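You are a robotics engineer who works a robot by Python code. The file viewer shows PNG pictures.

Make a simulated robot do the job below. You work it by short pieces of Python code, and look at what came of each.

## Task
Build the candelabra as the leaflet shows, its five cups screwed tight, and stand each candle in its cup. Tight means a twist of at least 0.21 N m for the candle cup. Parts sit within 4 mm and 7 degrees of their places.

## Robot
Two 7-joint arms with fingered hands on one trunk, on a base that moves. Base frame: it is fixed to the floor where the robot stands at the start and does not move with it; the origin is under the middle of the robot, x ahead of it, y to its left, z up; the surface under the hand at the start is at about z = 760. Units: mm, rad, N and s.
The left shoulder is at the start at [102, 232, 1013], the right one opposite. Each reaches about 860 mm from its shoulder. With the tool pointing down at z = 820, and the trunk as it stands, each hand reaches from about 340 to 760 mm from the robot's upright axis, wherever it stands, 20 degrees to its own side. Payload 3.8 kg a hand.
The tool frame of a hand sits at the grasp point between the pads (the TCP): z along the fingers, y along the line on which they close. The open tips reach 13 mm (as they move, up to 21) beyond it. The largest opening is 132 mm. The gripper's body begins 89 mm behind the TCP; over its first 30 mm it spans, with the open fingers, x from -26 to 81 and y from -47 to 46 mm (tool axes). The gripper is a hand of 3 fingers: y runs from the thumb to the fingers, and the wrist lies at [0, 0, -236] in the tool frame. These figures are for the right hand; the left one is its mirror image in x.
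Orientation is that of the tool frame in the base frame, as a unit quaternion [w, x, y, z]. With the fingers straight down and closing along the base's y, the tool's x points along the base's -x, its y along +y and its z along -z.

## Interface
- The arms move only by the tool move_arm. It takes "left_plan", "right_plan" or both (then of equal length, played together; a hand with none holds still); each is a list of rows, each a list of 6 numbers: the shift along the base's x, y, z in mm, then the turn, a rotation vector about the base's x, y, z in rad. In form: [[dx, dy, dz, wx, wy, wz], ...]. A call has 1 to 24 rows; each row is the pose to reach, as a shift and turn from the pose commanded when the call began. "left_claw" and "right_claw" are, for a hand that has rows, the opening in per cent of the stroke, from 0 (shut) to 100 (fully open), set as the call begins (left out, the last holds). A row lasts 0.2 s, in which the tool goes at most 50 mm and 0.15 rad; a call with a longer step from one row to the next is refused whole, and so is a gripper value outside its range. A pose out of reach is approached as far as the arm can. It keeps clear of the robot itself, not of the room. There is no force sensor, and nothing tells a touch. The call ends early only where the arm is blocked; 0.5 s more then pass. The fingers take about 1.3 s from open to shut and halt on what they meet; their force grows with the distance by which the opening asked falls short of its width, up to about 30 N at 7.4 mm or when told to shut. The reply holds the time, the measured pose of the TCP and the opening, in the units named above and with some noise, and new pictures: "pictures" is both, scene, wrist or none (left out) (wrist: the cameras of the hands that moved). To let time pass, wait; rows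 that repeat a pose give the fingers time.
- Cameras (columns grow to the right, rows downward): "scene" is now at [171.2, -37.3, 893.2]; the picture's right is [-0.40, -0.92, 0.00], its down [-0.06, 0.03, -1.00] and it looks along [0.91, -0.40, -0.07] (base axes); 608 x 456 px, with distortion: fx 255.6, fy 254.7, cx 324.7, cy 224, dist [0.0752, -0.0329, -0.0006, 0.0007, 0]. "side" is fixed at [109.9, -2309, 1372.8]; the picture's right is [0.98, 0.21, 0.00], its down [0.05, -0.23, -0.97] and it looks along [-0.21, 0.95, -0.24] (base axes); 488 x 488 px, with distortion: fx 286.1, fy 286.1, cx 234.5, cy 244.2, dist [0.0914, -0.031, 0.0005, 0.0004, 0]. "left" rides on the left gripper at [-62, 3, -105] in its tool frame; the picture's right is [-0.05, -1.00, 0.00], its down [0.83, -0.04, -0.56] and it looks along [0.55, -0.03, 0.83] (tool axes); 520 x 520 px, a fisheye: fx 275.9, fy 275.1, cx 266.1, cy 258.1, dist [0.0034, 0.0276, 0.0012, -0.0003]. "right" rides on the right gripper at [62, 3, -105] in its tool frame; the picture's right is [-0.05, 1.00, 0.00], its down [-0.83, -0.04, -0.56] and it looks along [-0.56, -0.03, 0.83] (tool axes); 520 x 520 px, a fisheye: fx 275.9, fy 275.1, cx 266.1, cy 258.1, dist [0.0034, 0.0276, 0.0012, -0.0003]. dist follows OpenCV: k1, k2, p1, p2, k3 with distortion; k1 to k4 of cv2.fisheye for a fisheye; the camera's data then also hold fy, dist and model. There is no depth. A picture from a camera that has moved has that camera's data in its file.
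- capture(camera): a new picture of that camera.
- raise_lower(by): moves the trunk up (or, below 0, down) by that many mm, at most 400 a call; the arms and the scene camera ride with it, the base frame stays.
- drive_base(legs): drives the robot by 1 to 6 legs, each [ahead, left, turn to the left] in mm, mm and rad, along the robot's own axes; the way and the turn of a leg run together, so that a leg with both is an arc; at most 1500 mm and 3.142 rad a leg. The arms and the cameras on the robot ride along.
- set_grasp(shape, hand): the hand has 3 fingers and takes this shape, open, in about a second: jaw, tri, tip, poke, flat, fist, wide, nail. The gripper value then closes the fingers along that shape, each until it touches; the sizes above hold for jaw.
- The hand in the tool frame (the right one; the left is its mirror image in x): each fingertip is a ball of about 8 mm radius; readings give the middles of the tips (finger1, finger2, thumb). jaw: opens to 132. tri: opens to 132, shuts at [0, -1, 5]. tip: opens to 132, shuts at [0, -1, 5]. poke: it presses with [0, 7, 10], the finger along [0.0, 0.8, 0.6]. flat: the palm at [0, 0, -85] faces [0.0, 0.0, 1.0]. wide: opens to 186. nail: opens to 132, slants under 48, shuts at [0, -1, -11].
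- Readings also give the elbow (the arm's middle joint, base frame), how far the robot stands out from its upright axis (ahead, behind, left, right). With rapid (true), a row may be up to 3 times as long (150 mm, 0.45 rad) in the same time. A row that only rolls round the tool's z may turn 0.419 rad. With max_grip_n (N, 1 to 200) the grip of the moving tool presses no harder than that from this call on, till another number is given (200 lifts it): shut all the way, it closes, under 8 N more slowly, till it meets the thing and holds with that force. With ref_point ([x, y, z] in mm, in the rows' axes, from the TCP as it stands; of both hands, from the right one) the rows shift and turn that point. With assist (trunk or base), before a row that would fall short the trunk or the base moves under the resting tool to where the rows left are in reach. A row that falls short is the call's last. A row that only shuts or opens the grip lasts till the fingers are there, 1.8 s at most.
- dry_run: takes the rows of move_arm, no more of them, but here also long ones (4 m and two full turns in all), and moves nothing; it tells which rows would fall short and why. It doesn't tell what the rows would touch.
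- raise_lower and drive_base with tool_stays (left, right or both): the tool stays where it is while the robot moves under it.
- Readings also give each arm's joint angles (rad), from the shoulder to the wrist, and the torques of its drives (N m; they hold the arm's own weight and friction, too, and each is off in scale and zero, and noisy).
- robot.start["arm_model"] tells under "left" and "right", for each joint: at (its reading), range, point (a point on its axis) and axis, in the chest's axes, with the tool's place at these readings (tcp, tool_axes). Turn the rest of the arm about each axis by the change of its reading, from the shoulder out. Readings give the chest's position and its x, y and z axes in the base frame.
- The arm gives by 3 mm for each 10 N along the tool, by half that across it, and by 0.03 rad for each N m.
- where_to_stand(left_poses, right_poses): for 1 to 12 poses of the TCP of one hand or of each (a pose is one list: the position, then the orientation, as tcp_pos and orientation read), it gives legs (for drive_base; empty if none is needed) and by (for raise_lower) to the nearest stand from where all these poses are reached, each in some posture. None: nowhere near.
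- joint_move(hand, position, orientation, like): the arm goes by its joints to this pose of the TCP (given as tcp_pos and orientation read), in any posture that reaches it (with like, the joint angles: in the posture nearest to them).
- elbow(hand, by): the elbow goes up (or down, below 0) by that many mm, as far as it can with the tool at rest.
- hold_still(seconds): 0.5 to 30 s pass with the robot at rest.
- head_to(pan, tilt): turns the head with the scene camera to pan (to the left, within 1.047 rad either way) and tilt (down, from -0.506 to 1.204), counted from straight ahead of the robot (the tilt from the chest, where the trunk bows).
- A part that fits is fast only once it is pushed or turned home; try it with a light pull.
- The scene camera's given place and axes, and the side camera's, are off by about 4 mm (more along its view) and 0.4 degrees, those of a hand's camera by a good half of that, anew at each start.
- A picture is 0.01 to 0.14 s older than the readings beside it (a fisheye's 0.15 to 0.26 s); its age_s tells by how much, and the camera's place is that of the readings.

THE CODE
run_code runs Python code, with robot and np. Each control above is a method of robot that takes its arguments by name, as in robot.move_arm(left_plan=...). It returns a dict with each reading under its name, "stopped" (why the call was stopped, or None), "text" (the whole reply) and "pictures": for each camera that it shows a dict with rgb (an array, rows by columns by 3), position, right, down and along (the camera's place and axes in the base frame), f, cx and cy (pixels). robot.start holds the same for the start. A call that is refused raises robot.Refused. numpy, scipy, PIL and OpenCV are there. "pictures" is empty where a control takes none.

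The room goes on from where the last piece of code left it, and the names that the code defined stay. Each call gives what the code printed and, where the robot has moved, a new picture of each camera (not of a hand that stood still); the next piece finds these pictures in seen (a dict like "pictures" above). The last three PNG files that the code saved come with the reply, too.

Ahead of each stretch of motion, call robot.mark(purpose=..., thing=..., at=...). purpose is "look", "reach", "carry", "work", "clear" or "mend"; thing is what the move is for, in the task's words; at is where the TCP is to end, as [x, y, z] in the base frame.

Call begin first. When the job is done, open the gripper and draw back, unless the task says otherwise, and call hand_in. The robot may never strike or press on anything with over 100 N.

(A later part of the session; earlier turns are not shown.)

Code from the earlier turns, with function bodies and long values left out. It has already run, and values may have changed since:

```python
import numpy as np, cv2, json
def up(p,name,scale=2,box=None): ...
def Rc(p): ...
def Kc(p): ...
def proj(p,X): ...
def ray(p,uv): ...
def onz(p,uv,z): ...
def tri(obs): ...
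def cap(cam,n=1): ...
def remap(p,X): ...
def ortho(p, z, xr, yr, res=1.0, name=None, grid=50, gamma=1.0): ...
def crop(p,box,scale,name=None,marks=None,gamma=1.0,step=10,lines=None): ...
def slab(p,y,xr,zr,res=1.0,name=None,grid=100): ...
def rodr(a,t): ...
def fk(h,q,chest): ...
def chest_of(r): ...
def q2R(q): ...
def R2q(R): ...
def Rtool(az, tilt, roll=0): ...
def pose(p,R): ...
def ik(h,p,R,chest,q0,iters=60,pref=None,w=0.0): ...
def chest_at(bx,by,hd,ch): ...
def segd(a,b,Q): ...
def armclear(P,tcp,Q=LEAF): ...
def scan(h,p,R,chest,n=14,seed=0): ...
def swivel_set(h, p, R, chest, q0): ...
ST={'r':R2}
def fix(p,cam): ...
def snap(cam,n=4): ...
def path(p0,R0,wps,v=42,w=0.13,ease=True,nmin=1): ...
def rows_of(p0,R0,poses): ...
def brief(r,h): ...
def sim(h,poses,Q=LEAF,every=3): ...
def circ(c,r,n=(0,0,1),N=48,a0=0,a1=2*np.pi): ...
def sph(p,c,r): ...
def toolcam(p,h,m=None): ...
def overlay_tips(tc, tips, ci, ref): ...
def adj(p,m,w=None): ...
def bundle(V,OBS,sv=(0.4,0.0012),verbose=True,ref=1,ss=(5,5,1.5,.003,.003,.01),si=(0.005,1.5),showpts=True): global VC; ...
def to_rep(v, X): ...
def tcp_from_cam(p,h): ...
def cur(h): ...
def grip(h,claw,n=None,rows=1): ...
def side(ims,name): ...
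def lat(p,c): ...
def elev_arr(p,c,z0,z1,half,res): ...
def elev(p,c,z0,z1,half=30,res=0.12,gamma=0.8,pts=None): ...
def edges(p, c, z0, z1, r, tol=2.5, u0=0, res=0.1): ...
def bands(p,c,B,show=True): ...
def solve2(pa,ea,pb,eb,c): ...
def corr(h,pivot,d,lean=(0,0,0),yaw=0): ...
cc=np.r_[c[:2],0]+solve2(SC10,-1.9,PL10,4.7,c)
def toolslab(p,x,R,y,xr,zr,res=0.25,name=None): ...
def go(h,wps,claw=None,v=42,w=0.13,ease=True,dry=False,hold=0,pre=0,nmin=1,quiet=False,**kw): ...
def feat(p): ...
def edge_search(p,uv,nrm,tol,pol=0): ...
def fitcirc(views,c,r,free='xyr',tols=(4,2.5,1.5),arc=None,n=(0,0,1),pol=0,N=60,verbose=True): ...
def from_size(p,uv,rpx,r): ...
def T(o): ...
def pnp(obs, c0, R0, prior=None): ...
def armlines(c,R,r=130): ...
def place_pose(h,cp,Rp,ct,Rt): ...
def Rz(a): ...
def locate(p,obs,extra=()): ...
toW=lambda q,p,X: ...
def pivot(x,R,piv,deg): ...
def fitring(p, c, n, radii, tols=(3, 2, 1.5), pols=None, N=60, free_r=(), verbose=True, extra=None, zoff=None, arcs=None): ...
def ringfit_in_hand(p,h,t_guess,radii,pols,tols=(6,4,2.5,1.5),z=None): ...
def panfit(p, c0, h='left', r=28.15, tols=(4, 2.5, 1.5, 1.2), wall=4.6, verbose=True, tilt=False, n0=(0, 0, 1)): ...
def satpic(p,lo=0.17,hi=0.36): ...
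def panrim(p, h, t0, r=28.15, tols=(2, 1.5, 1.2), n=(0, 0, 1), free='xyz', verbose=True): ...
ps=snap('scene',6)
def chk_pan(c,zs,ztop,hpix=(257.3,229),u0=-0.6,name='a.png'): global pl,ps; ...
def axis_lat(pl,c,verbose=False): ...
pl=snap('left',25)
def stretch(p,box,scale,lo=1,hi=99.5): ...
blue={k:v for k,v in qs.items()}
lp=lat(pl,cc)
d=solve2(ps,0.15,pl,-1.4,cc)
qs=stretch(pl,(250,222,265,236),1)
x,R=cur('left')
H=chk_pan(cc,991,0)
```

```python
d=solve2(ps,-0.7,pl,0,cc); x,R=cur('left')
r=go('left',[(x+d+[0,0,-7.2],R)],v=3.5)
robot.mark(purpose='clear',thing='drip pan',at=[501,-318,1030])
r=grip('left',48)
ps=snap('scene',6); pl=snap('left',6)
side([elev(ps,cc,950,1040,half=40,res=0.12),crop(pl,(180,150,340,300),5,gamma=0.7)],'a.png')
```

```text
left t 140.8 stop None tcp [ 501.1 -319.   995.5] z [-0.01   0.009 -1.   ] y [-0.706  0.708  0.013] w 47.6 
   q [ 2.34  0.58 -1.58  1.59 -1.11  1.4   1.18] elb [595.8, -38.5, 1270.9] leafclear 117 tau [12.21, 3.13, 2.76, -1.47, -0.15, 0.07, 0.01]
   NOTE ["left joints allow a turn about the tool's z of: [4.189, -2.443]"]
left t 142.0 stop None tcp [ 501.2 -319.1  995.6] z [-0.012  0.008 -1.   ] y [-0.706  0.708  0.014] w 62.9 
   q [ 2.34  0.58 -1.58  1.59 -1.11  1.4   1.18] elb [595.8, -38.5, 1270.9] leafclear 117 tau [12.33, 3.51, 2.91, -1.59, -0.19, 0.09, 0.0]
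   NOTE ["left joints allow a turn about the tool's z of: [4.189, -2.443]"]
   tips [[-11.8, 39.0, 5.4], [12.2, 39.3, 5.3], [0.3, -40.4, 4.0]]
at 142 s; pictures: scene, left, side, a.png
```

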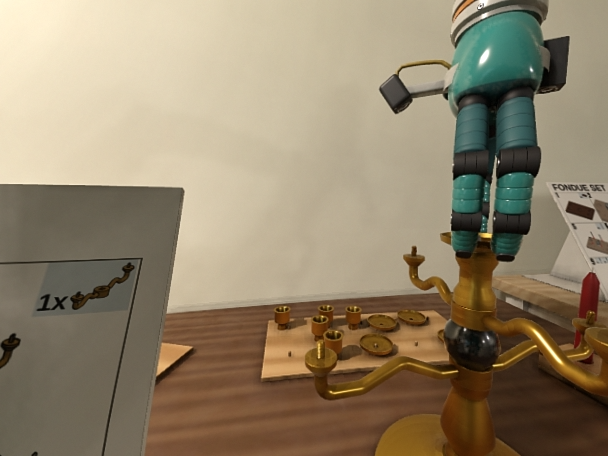

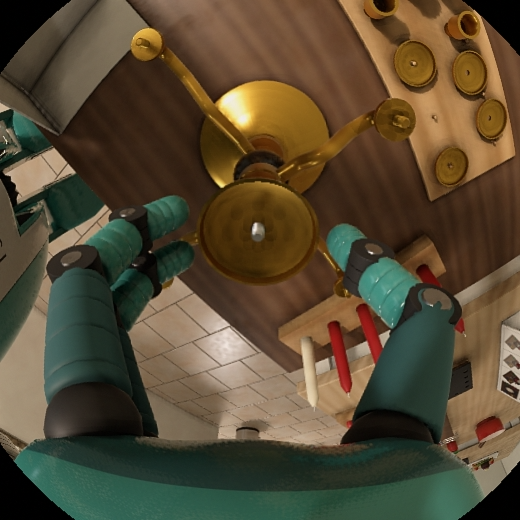

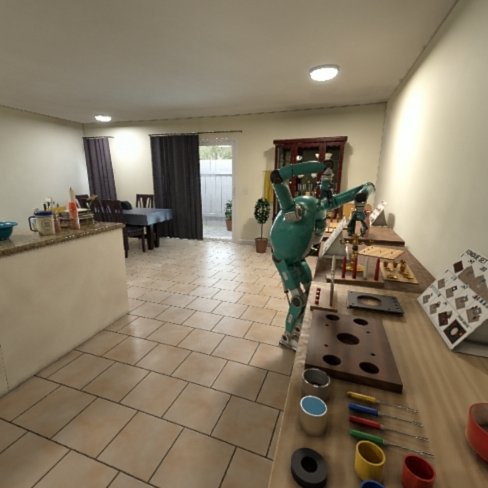

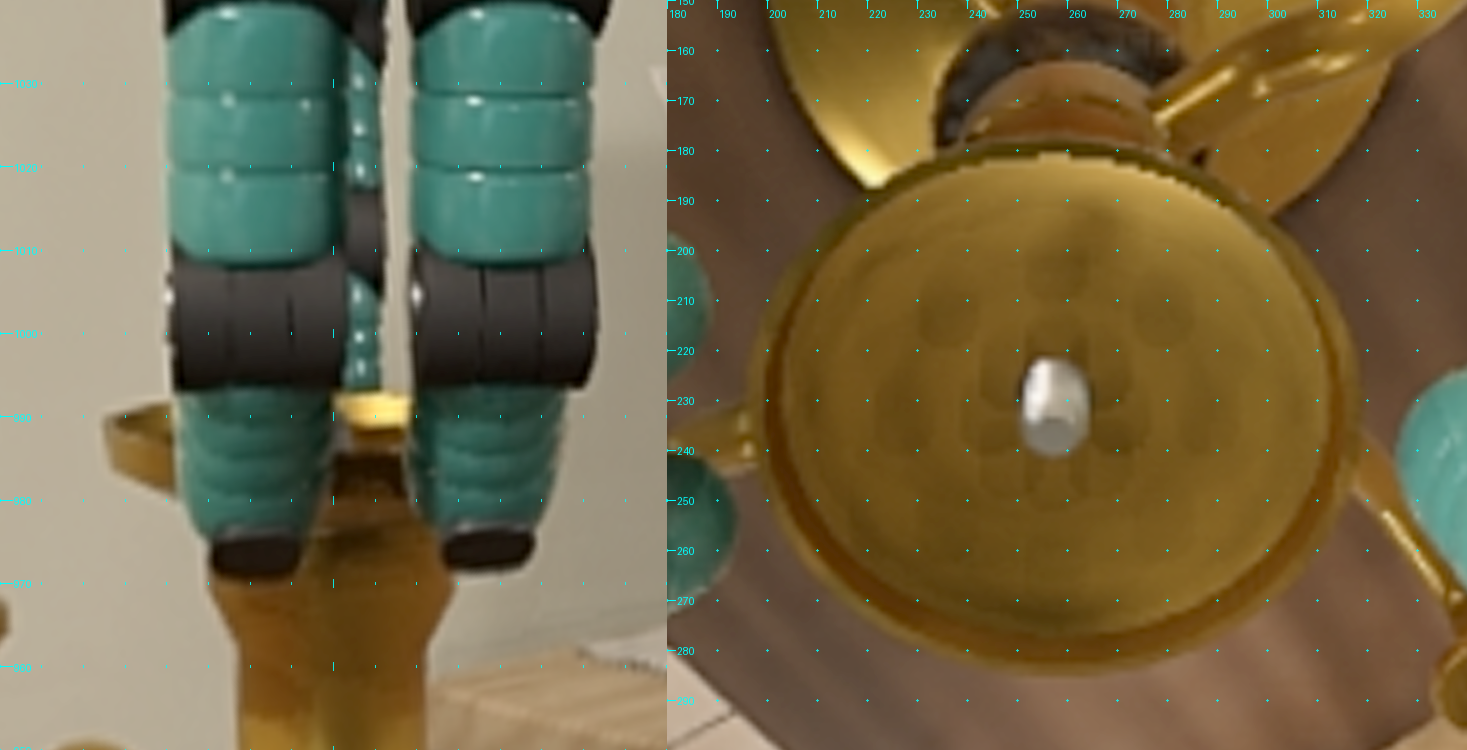

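```python
x,R=cur('left'); Rv=Rtool(-135,0,180)
CUPT=np.array([1.35,2.9,-4.0])
pc=np.array([704,-272.3,802.6])-Rv@CUPT; print(pc)
robot.mark(purpose='reach',thing='candle cup',at=[float(v) for v in pc])
wps=[(x+[0,0,32],Rv),((610,-285,1022),Rv),((690,-272,940),Rv),(pc+[0,0,36],Rv)]
r=go('left',wps,hold=2)
pl=snap('left',6); ps=snap('scene',4)
def cupfit(p,h,c0,tols=(5,3,1.5),verbose=True):
    C=fitcirc(p,c0,12.47,free='xy',tols=tols,pol=1,verbose=False)
    c_,n_,r_=fitring(p,C[:3],(0,0,1),[16.2,12.47],pols=[0,1],tols=(2,1.5,1.2),verbose=verbose)
    x,R=tcp_from_cam(p,h); t=(c_-x)@R
    if verbose: print('   cup in tool',t.round(2),'n tool',(n_@R).round(3))
    return c_,n_,t
c_,n_,t_=cupfit(pl,'left',(704,-272.3,802.6))
u,v=proj(pl,c_); crop(pl,(u-70,v-70,u+70,v+60),7,'a.png',gamma=0.7,lines=[circ(c_,16.2,n_),circ(c_,12.47,n_)])
```

```text
[ 707.005 -273.396  798.6  ]
left t 144.5 stop None tcp [ 708.2 -274.3  833.9] z [ 0.003  0.003 -1.   ] y [-0.709  0.705  0.   ] w 63.1 
   q [ 1.95  0.69 -1.69  1.24 -1.34  1.25  0.69] elb [650.0, 5.5, 1155.0] leafclear 75 tau [15.25, 3.34, 2.48, -0.23, -0.27, -0.04, 0.05]
   NOTE ["left joints allow a turn about the tool's z of: [3.665, -2.618]"]
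ring [ 701.55 -273.62  798.05] n [-0.021  0.154  0.988] r [16.2  12.47] med res 0.47
   cup in tool [ 4.39  3.94 35.82] n tool [-0.096  0.124 -0.988]
at 145 s; pictures: scene, left, side, a.png
```

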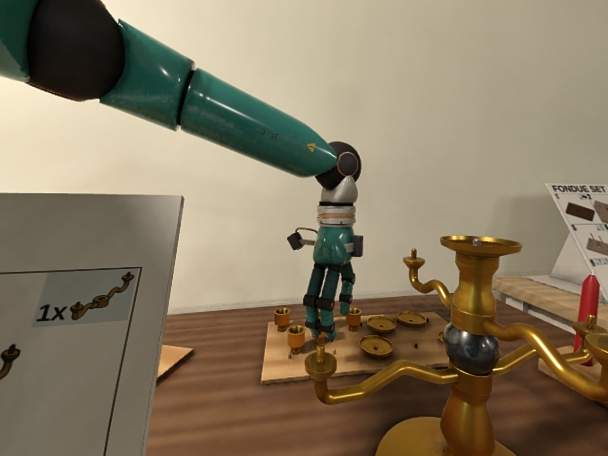

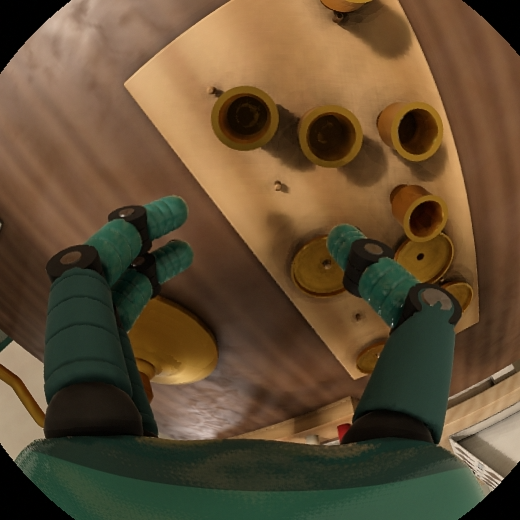

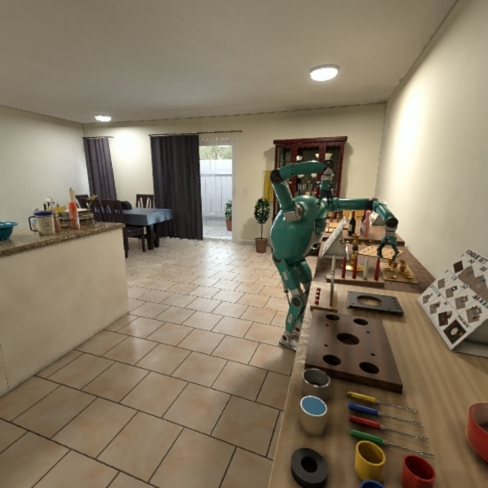

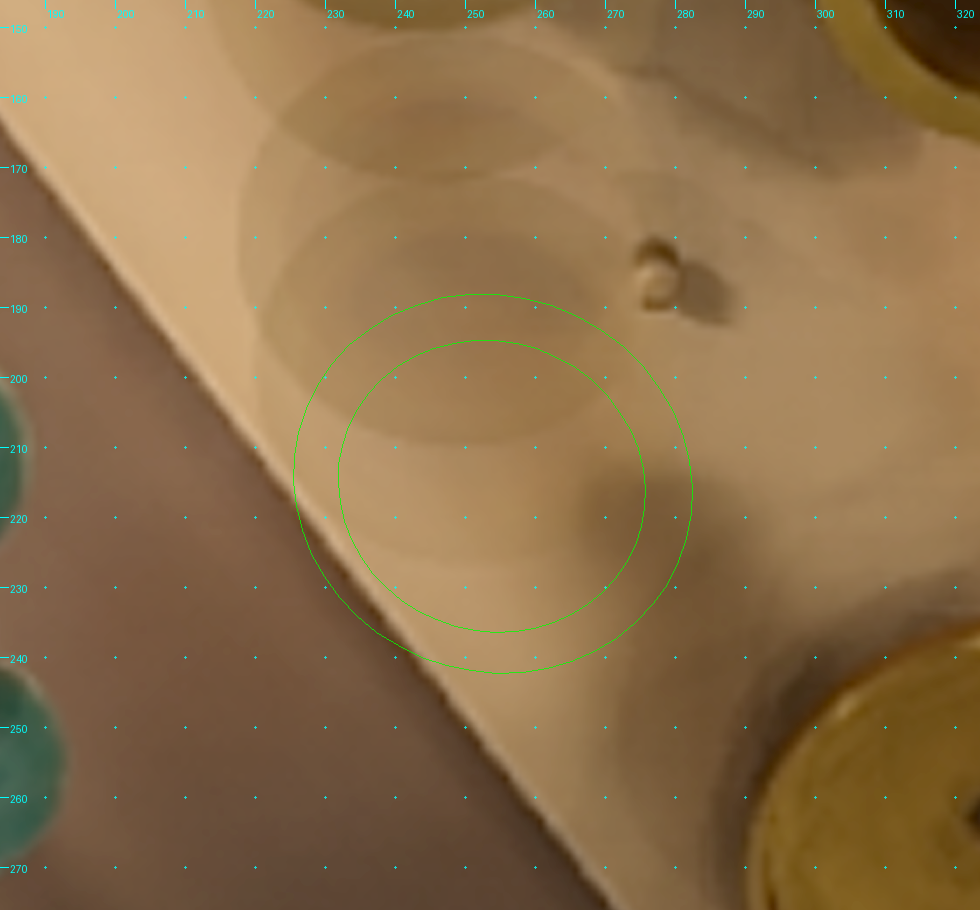

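```python
pl=snap('left',6); ps=snap('scene',6)
cs={}
for k,uv in dict(c5=(245,117),c4=(330,136),c2=(414,131),c3=(425,218)).items():
    c_,n_,t_=cupfit(pl,'left',onz(pl,uv,802.6)); cs[k]=c_
up(pl,'a.png',2); crop(ps,(255,290,455,390),5.5,'b.png')
```

```text
ring [ 735.17 -230.65  802.24] n [0.031 0.009 0.999] r [16.2  12.47] med res 0.11
   cup in tool [-49.79  10.37  31.83] n tool [-0.031 -0.016 -0.999]
ring [ 761.33 -264.9   802.71] n [-0.003 -0.002  1.   ] r [16.2  12.47] med res 0.14
   cup in tool [-43.91 -32.32  31.34] n tool [ 0.001  0.001 -1.   ]
ring [ 801.9  -290.75  802.73] n [ 0.013 -0.015  1.   ] r [16.2  12.47] med res 0.13
   cup in tool [-54.16 -79.33  31.34] n tool [-0.001 -0.02  -1.   ]
ring [ 781.65 -341.3   802.05] n [0.002 0.    1.   ] r [16.2  12.47] med res 0.1
   cup in tool [  -4.02 -100.57   31.91] n tool [-0.004 -0.001 -1.   ]
at 145 s; pictures: a.png, b.png
```

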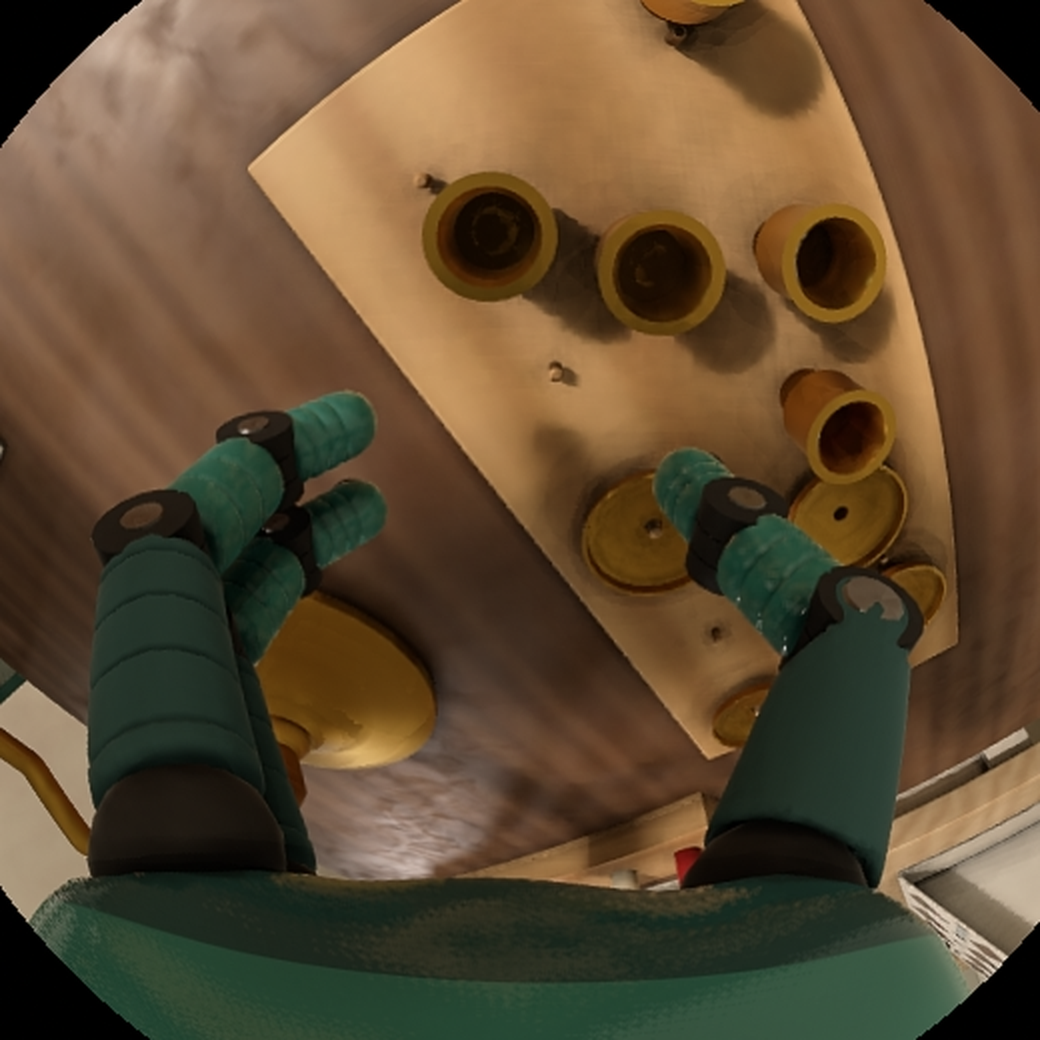

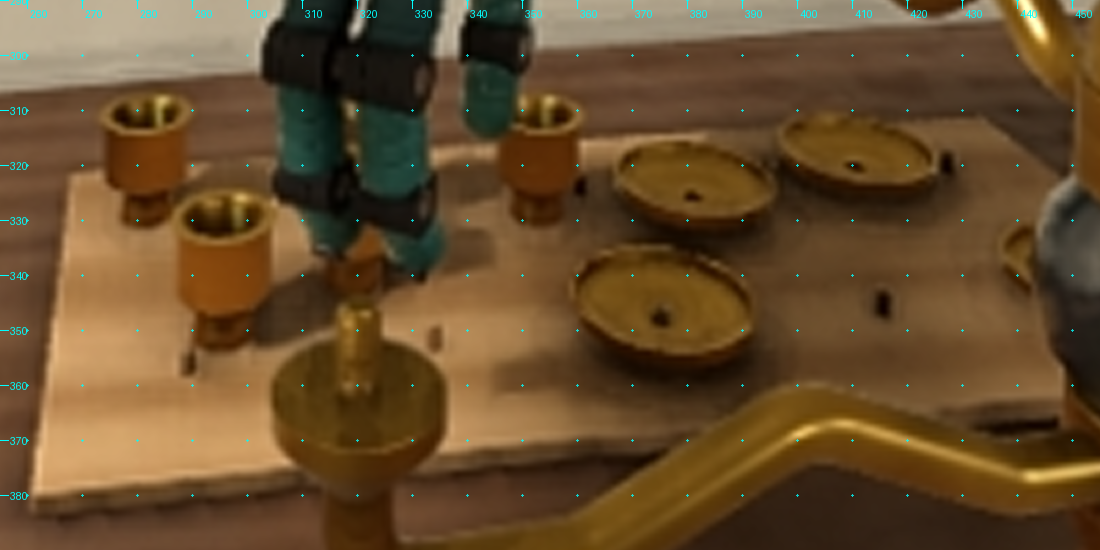

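```python
Rv=Rtool(-82,0,180)
pc=np.r_[cs['c5'][:2],802.6]-Rv@CUPT; print(pc)
robot.mark(purpose='reach',thing='candle cup',at=[float(v) for v in pc])
r=go('left',[(pc+[0,0,28],Rv)],claw=35,hold=1)
pl=snap('left',6)
c_,n_,t_=cupfit(pl,'left',cs['c5'])
u,v=proj(pl,c_); crop(pl,(u-110,v-80,u+110,v+100),5,'a.png',gamma=0.7,lines=[circ(c_,16.2,n_),circ(c_,12.47,n_)])
```

```text
[ 737.857 -228.909  798.6  ]
left t 147.0 stop None tcp [ 738.3 -228.   828.2] z [ 0.003  0.    -1.   ] y [-0.99  -0.138 -0.003] w 46.7 
   q [ 1.97  0.8  -1.79  1.31 -1.29  1.18  1.53] elb [657.8, 40.4, 1168.9] leafclear 78 tau [15.02, 3.1, 2.52, -0.66, -0.23, -0.01, 0.0]
   NOTE ["left joints allow a turn about the tool's z of: [4.538, -1.571]"]
ring [ 734.82 -227.14  802.78] n [ 0.184 -0.021  0.983] r [16.2  12.47] med res 0.48
   cup in tool [-2.5   2.19 24.51] n tool [ 0.045 -0.181 -0.982]
at 147 s; pictures: scene, left, side, a.png
```

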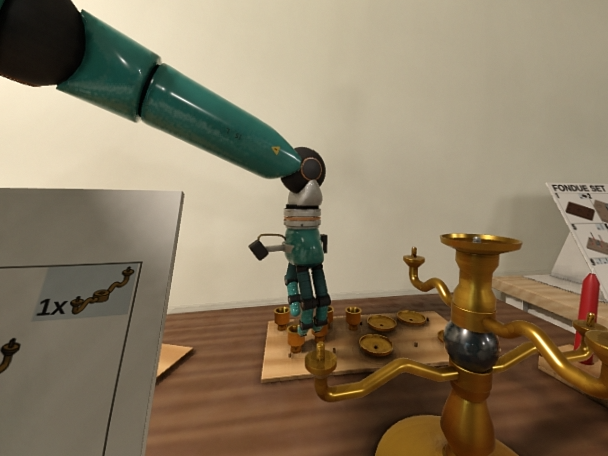

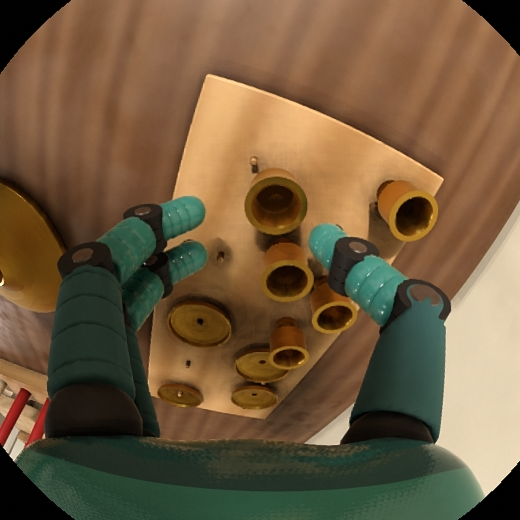

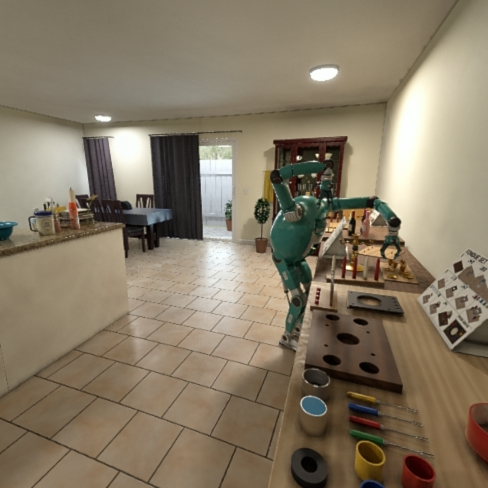

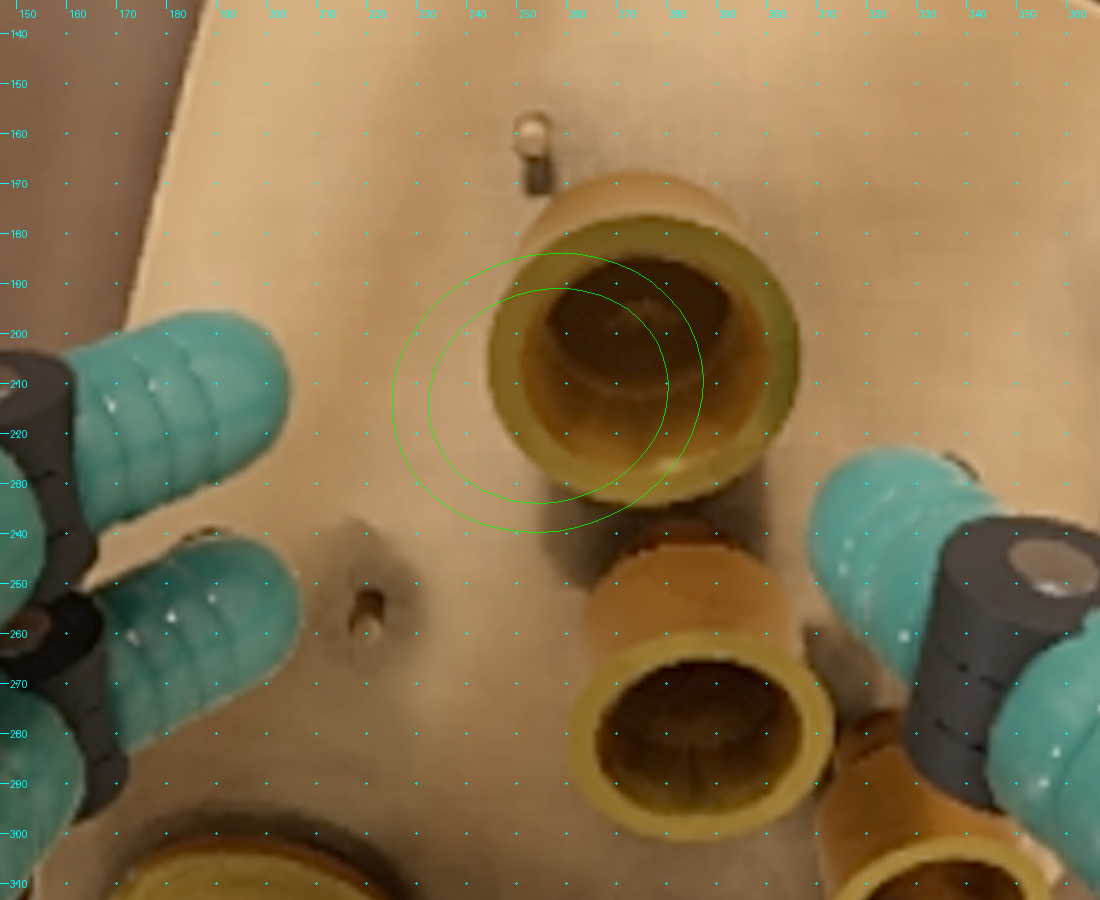

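```python
import time
for i in range(4):
    rr=robot.capture(camera='left'); p=fix(rr['pictures']['left'],'left'); print(rr['text'][:80].replace('\n',' '))
    c_,n_,t_=cupfit(p,'left',onz(p,(275.5,204.5),802.6))
    time.sleep(0.4)
pl=snap('left',6)
c_,n_,t_=cupfit(pl,'left',c_); c4_,_,_=cupfit(pl,'left',onz(pl,(287,280),802.6))
print(c4_-c_,np.linalg.norm(c4_-c_))
```

```text
taken
ring [ 743.68 -221.91  802.05] n [ 0.011 -0.003  1.   ] r [16.2  12.47] med res 0.19
   cup in tool [-6.45 -7.31 25.27] n tool [ 0.003 -0.013 -1.   ]
taken
ring [ 743.68 -221.9   802.07] n [ 0.012 -0.004  1.   ] r [16.2  12.47] med res 0.2
   cup in tool [-6.46 -7.31 25.25] n tool [ 0.004 -0.014 -1.   ]
taken
ring [ 743.68 -221.89  802.1 ] n [ 0.013 -0.004  1.   ] r [16.2  12.47] med res 0.2
   cup in tool [-6.47 -7.32 25.22] n tool [ 0.004 -0.015 -1.   ]
taken
ring [ 743.68 -221.9   802.09] n [ 0.011 -0.004  1.   ] r [16.2  12.47] med res 0.2
   cup in tool [-6.47 -7.31 25.23] n tool [ 0.004 -0.013 -1.   ]
ring [ 743.68 -221.91  802.06] n [ 0.012 -0.004  1.   ] r [16.2  12.47] med res 0.19
   cup in tool [-6.46 -7.31 25.26] n tool [ 0.004 -0.014 -1.   ]
ring [ 760.44 -268.    802.62] n [ 0.012 -0.005  1.   ] r [16.2  12.47] med res 0.13
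   cup in tool [ 41.51 -17.52  24.65] n tool [ 0.005 -0.013 -1.   ]
[ 16.752 -46.091   0.552] 49.04398121683645
at 147 s; pictures: none, as the robot has not moved
```

```python
x,R=tcp_from_cam(pl,'left')
pc=c_-Rv@CUPT; print(pc)
robot.mark(purpose='reach',thing='candle cup',at=[float(v) for v in pc])
r=go('left',[(pc+[0,0,24],Rv),(pc,Rv)],v=14)
pl=snap('left',6)
c_,n_,t_=cupfit(pl,'left',c_)
u,v=proj(pl,c_); crop(pl,(u-110,v-80,u+110,v+100),5,'a.png',gamma=0.7,lines=[circ(c_,16.2,n_),circ(c_,12.47,n_)])
```

```text
[ 746.368 -220.166  798.064]
left t 148.1 stop None tcp [ 748.4 -220.7  798.5] z [ 0.003  0.    -1.   ] y [-0.991 -0.137 -0.003] w 46.7 
   q [ 1.92  0.79 -1.79  1.26 -1.31  1.14  1.5 ] elb [661.6, 40.2, 1150.9] leafclear 70 tau [14.93, 2.88, 2.4, -0.69, -0.25, -0.04, 0.0]
   NOTE ["left joints allow a turn about the tool's z of: [4.363, -1.571]"]
ring [ 743.95 -221.08  799.95] n [ 0.005 -0.017  1.   ] r [16.2  12.47] med res 0.18
   cup in tool [ 0.12  3.62 -3.3 ] n tool [ 0.016 -0.004 -1.   ]
at 148 s; pictures: scene, left, side, a.png
```

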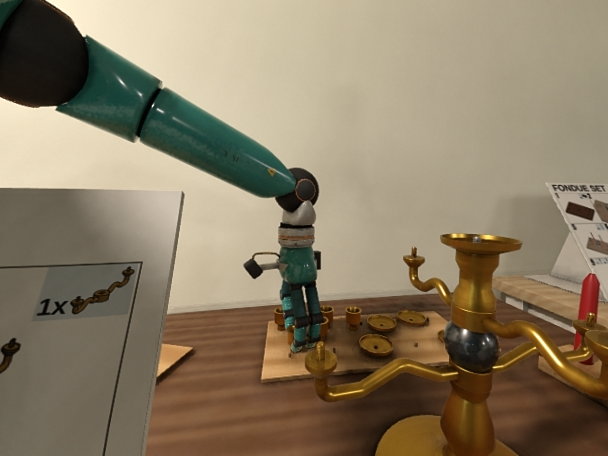

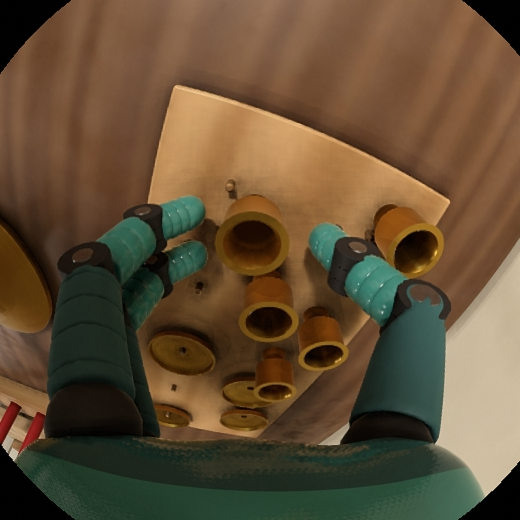

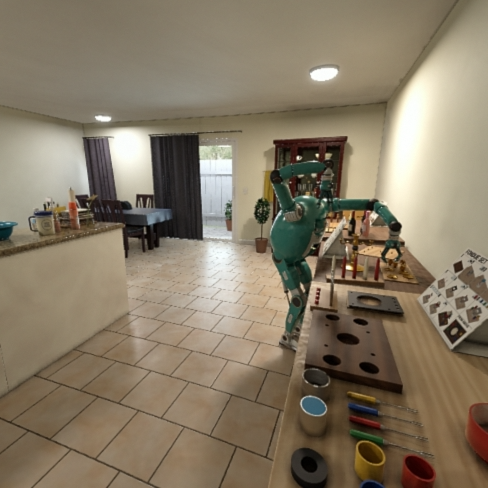

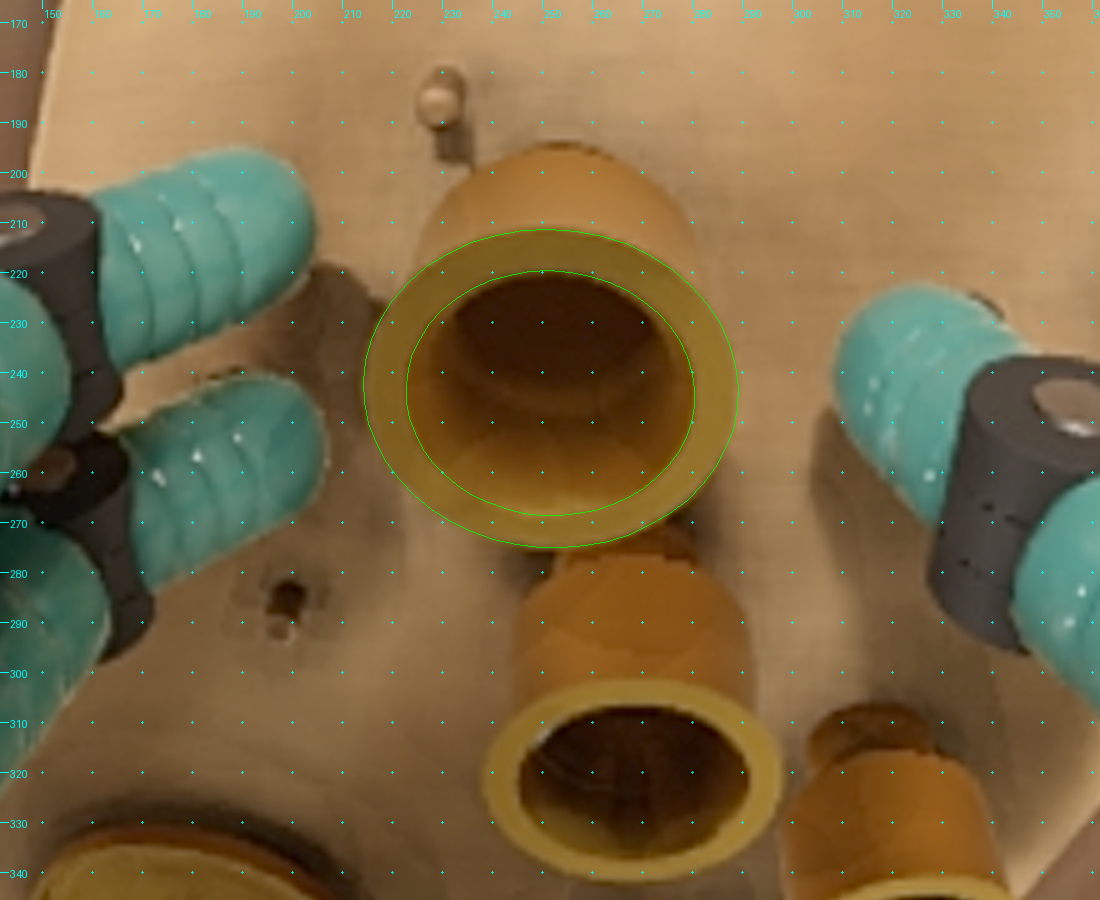

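```python
x,R=cur('left'); d=R@np.array([-0.8,0.6,0.4])
r=robot.move_arm(left_plan=[list(d)+[0,0,0]]*2,left_claw=0,max_grip_n=12); ST['r']=r; brief(r,'left'); print(r['left_fingertips'])
pl=snap('left',6)
c_,n_,t_=cupfit(pl,'left',c_,tols=(3,2,1.5))
u,v=proj(pl,c_); crop(pl,(u-80,v-70,u+80,v+60),6,'a.png',gamma=0.7,lines=[circ(c_,16.2,n_),circ(c_,12.47,n_)])
```

```text
left t 149.0 stop None tcp [ 747.1 -220.1  797.2] z [ 0.003  0.    -1.   ] y [-0.991 -0.137 -0.003] w 28.2 
   q [ 1.92  0.79 -1.8   1.27 -1.31  1.14  1.5 ] elb [662.4, 40.5, 1148.6] leafclear 70 tau [14.86, 3.2, 2.4, -0.79, -0.16, 0.09, 0.0]
   NOTE ["left joints allow a turn about the tool's z of: [4.538, -1.571]"]
[[-12.8, 20.9, 5.1], [12.4, 23.2, 4.9], [-0.8, -21.5, 4.0]]
ring [ 743.8  -221.31  803.94] n [ 0.007 -0.018  1.   ] r [16.2  12.47] med res 0.16
   cup in tool [ 0.57  2.5  -6.35] n tool [ 0.017 -0.006 -1.   ]
at 149 s; pictures: scene, left, side, a.png
```

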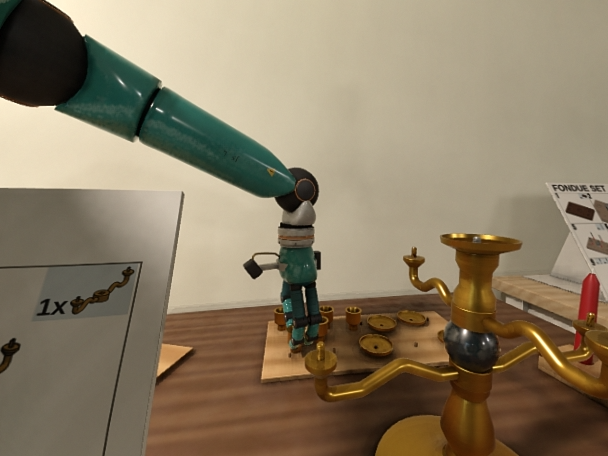

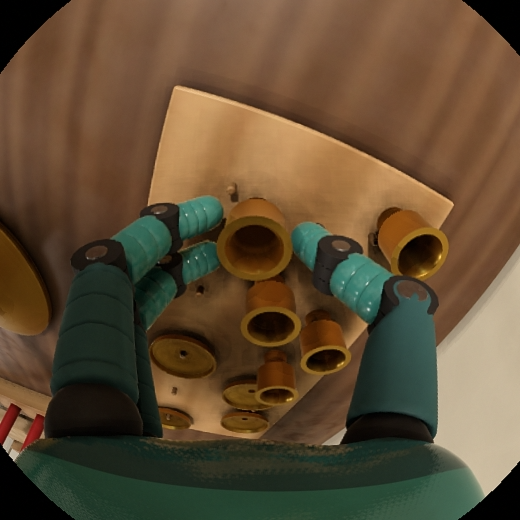

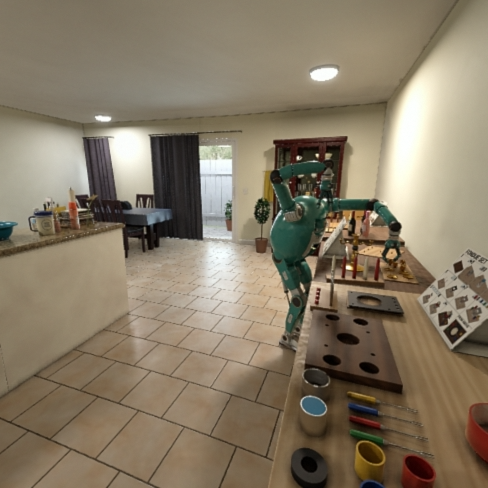

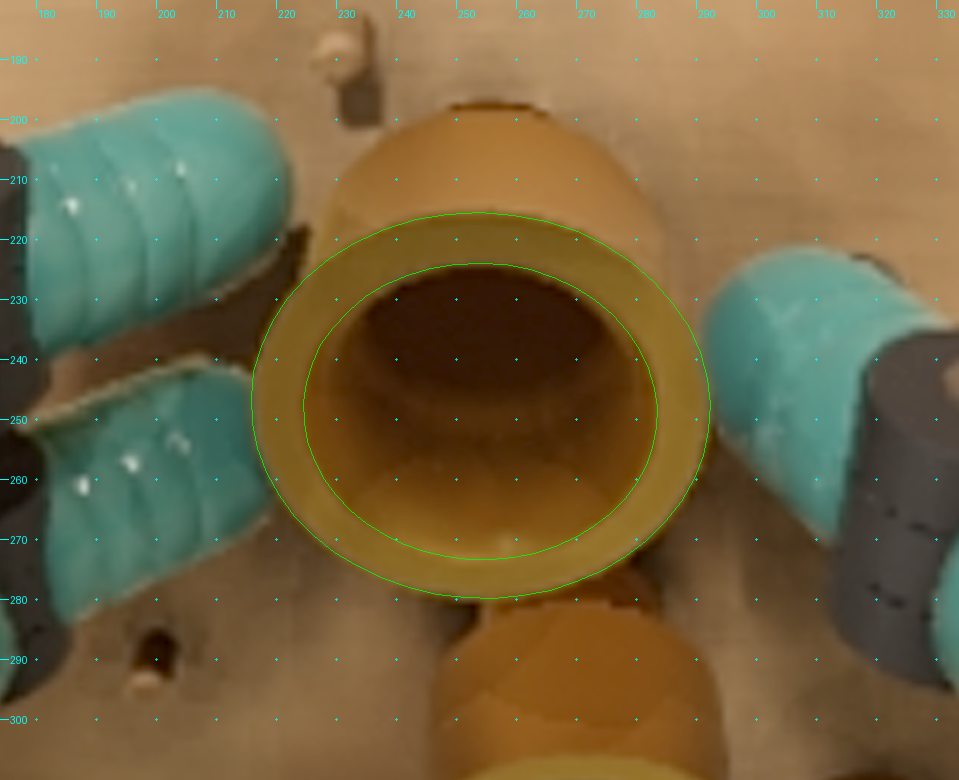

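```python
r=grip('left',0,12)
pl=snap('left',4)
c_,n_,t_=cupfit(pl,'left',c_,tols=(3,2,1.5))
if r['left_width']<26:
    robot.mark(purpose='carry',thing='candle cup',at=[503,-318,1020])
    x,R=cur('left'); r=go('left',[(x+[0,0,55],R)],v=22); print(r['left_fingertips'])
    pl=snap('left',6); ps=snap('scene',6); x,R=tcp_from_cam(pl,'left')
    c_,n_,t_=cupfit(pl,'left',x+R@t_,tols=(3,2,1.5))
    u,v=proj(pl,c_); side([crop(pl,(u-80,v-70,u+80,v+60),5,gamma=0.7,lines=[circ(c_,16.2,n_),circ(c_,12.47,n_)]),elev(ps,c_*[1,1,0],800,890,half=35,res=0.14)],'a.png')
```

```text
left t 149.8 stop None tcp [ 747.4 -221.1  797.1] z [ 0.003  0.    -1.   ] y [-0.991 -0.137 -0.003] w 22.0 
   q [ 1.92  0.79 -1.8   1.28 -1.31  1.14  1.5 ] elb [662.4, 40.5, 1148.6] leafclear 70 tau [13.94, 3.06, 2.33, -0.6, -0.07, 0.12, -0.04]
   NOTE ["left joints allow a turn about the tool's z of: [4.538, -1.571]"]
   tips [[-12.3, 19.2, 5.7], [12.0, 19.2, 5.1], [-0.2, -18.9, 4.2]]
ring [ 745.68 -221.56  803.2 ] n [-0.002 -0.016  1.   ] r [16.2  12.47] med res 0.16
   cup in tool [ 0.78  1.47 -6.45] n tool [ 0.014  0.001 -1.   ]
left t 151.1 stop None tcp [ 747.4 -219.8  854.1] z [-0.004  0.001 -1.   ] y [-0.99  -0.14   0.004] w 20.9 
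   q [ 2.    0.85 -1.76  1.31 -1.27  1.24  1.5 ] elb [658.6, 49.7, 1180.9] leafclear 82 tau [15.33, 2.31, 3.04, -1.02, -0.1, 0.16, -0.04]
   NOTE ["left joints allow a turn about the tool's z of: [4.538, -1.571]"]
[[-12.3, 19.2, 5.7], [11.8, 18.6, 5.0], [-0.2, -18.9, 4.2]]
ring [ 744.22 -221.25  859.47] n [-0.012 -0.003  1.   ] r [16.2  12.47] med res 0.16
   cup in tool [ 0.45  3.28 -6.82] n tool [ 0.     0.018 -1.   ]
at 151 s; pictures: scene, left, side, a.png
```

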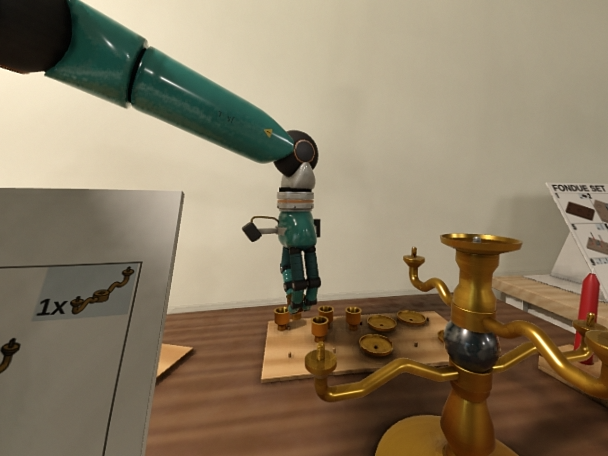

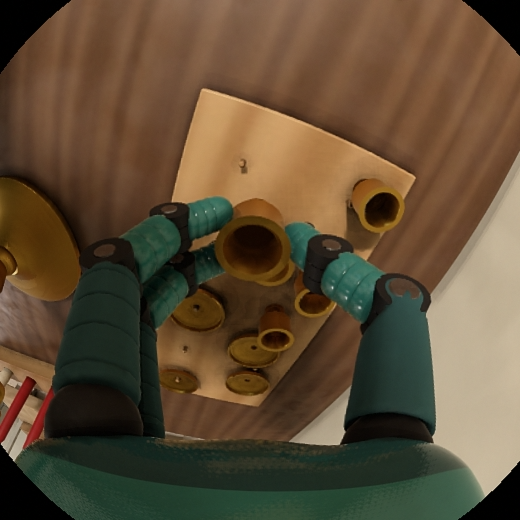

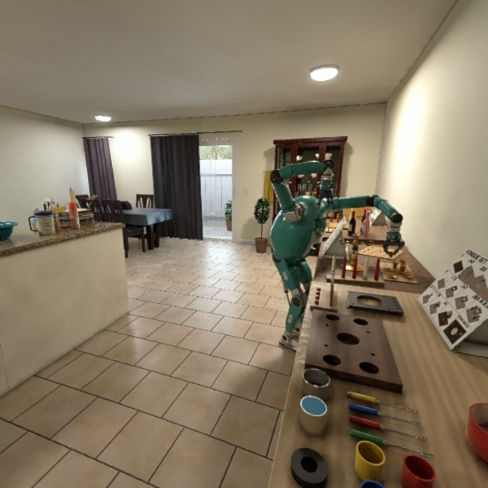

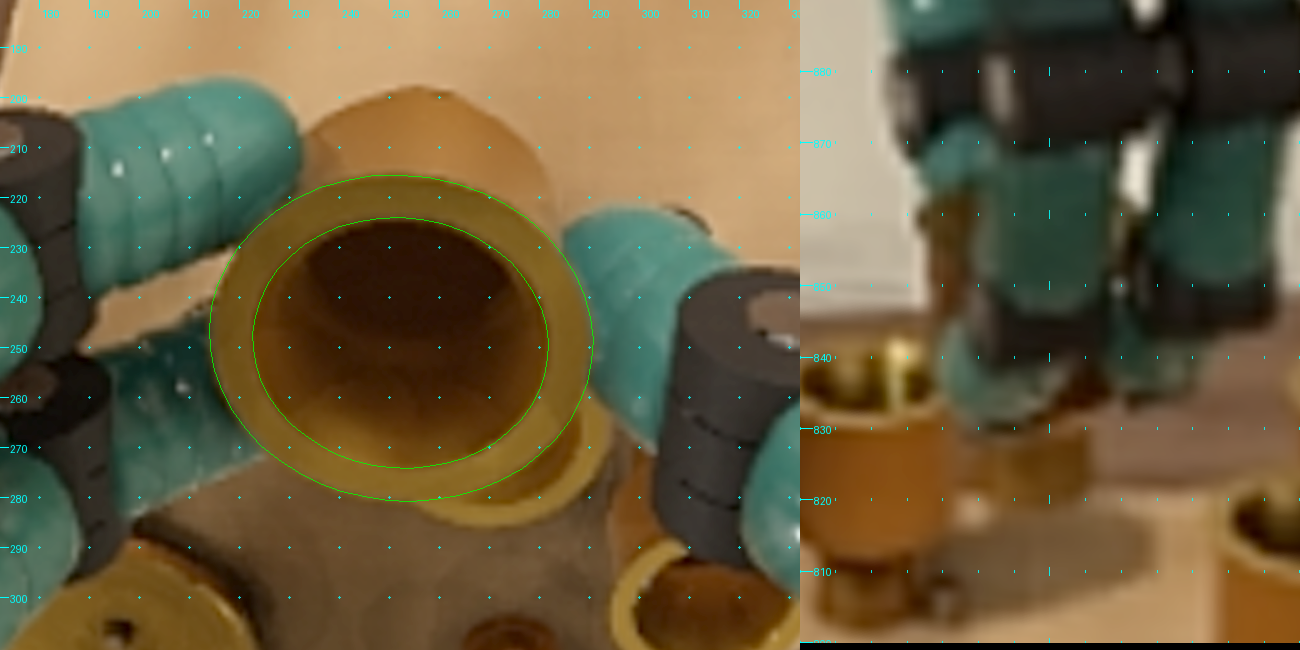

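```python
CT_=t_.copy(); x,R=cur('left'); R1=Rtool(-135,0,180)
p1=np.array([499.3,-317.3,1036.])-R1@CT_; print(p1)
wps=[((705,-228,950),Rtool(-95,0,180)),((595,-270,1038),Rtool(-120,0,180)),(p1+[12,7,3],R1),(p1,R1)]
r=go('left',wps,v=38,hold=3)
ps=snap('scene',6); pl=snap('left',6); x,R=tcp_from_cam(pl,'left')
c_,n_,t_=cupfit(pl,'left',x+R@CT_,tols=(3,2,1.5))
side([elev(ps,cc,960,1050,half=36,res=0.11),crop(pl,(180,120,340,300),4.5,gamma=0.7)],'a.png')
```

```text
[ 501.936 -319.307 1029.179]
left t 154.0 stop None tcp [ 501.  -319.1 1031.1] z [-0.    -0.004 -1.   ] y [-0.707  0.707 -0.003] w 20.5 
   q [ 2.38  0.6  -1.53  1.56 -1.09  1.46  1.18] elb [591.4, -35.3, 1285.0] leafclear 122 tau [11.86, 3.95, 2.88, -1.52, -0.21, 0.0, 0.01]
   NOTE ["left joints allow a turn about the tool's z of: [4.189, -2.443]"]
ring [ 498.42 -316.98 1037.48] n [-0.013  0.005  1.   ] r [16.2  12.47] med res 0.23
   cup in tool [ 0.33  3.09 -7.  ] n tool [ 0.009  0.009 -1.   ]
at 154 s; pictures: scene, left, side, a.png
```

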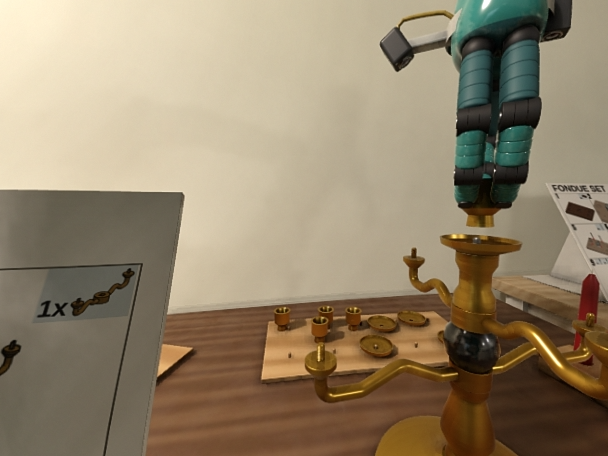

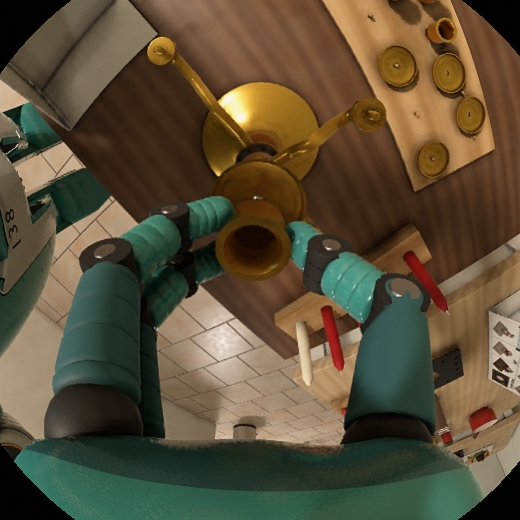

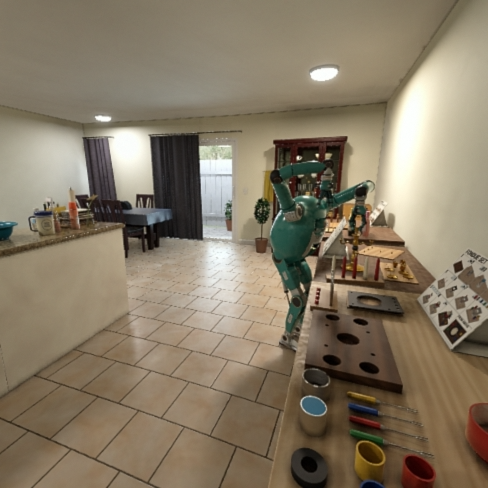

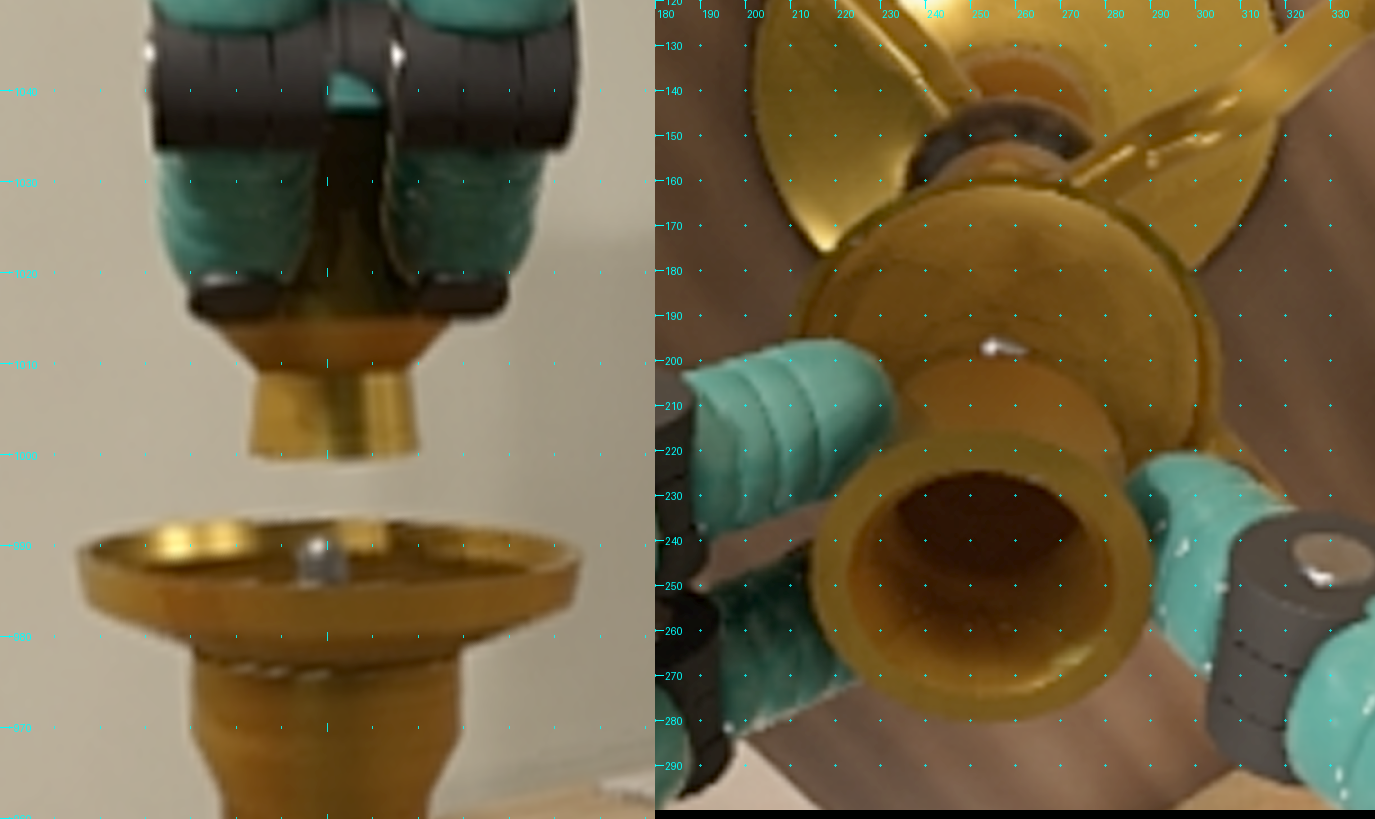

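```python
ps=snap('scene',10); pl=snap('left',10)
os_,pts=bands(ps,cc,[(986.5,989,2.6,1.2,-0.6),(1000.5,1003,9.1,1.5,0.7),(1005.5,1008,8.6,1.5,0.7),(1010.5,1012.5,10.8,1.5,0.7),(970,975,14.8,2,0),(985,988,27.2,2,0.2)])
print('cup top lat',lat(pl,cc)@(c_-cc),lat(ps,cc)@(c_-cc))
o=axis_lat(pl,cc)
a=np.degrees(np.arctan2(*(pl['position']-cc)[[1,0]]))
Cb=fitcirc(pl,c_-[0,0,22.7],16.2,free='xy',tols=(2,1.2),arc=(a-50,a+75),N=30); print('cup body bottom lat',lat(pl,cc)@(Cb[:3]-cc),lat(ps,cc)@(Cb[:3]-cc))
Cp=fitcirc(pl,(499.5,-317,989.5),27.8,free='xy',tols=(4,2,1.2),arc=(a-75,a+100),N=40); print('pan lat',lat(pl,cc)@(Cp[:3]-cc),lat(ps,cc)@(Cp[:3]-cc))
print('stud base',lat(pl,cc)@(onz(pl,(257.7,199),983)-cc))
side([elev(ps,cc,960,1050,half=36,res=0.13,pts=pts),crop(pl,(205,150,310,290),5.5,gamma=0.7,lines=[circ(Cb[:3],Cb[3]),(circ(Cp[:3],Cp[3]),1),(circ(np.r_[cc[:2]+lat(pl,cc)[:2]*np.mean(o),983],2.7),2)])],'a.png')
```

```text
scene lat [-0.76 -0.65  0.  ] z988:-0.52(r2.8) z1002:0.72(r9.3) z1007:0.76(r8.7) z1012:0.62(r10.3) z972:-0.15(r14.9) z986:0.16(r27.4)
cup top lat 0.847971673707048 1.4539803937409579
axis lat foot,hub,neck [-0.25  0.03 -0.26]
circle [ 497.57 -316.93 1014.78   16.2 ] med res 0.43
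cup body bottom lat 1.4714711238081524 2.063077802368503
circle [ 497.08 -317.57  989.5    27.8 ] med res 0.35
pan lat 1.3614822820542085 2.8516771303544077
stud base -0.33804418575960704
at 154 s; pictures: a.png
```

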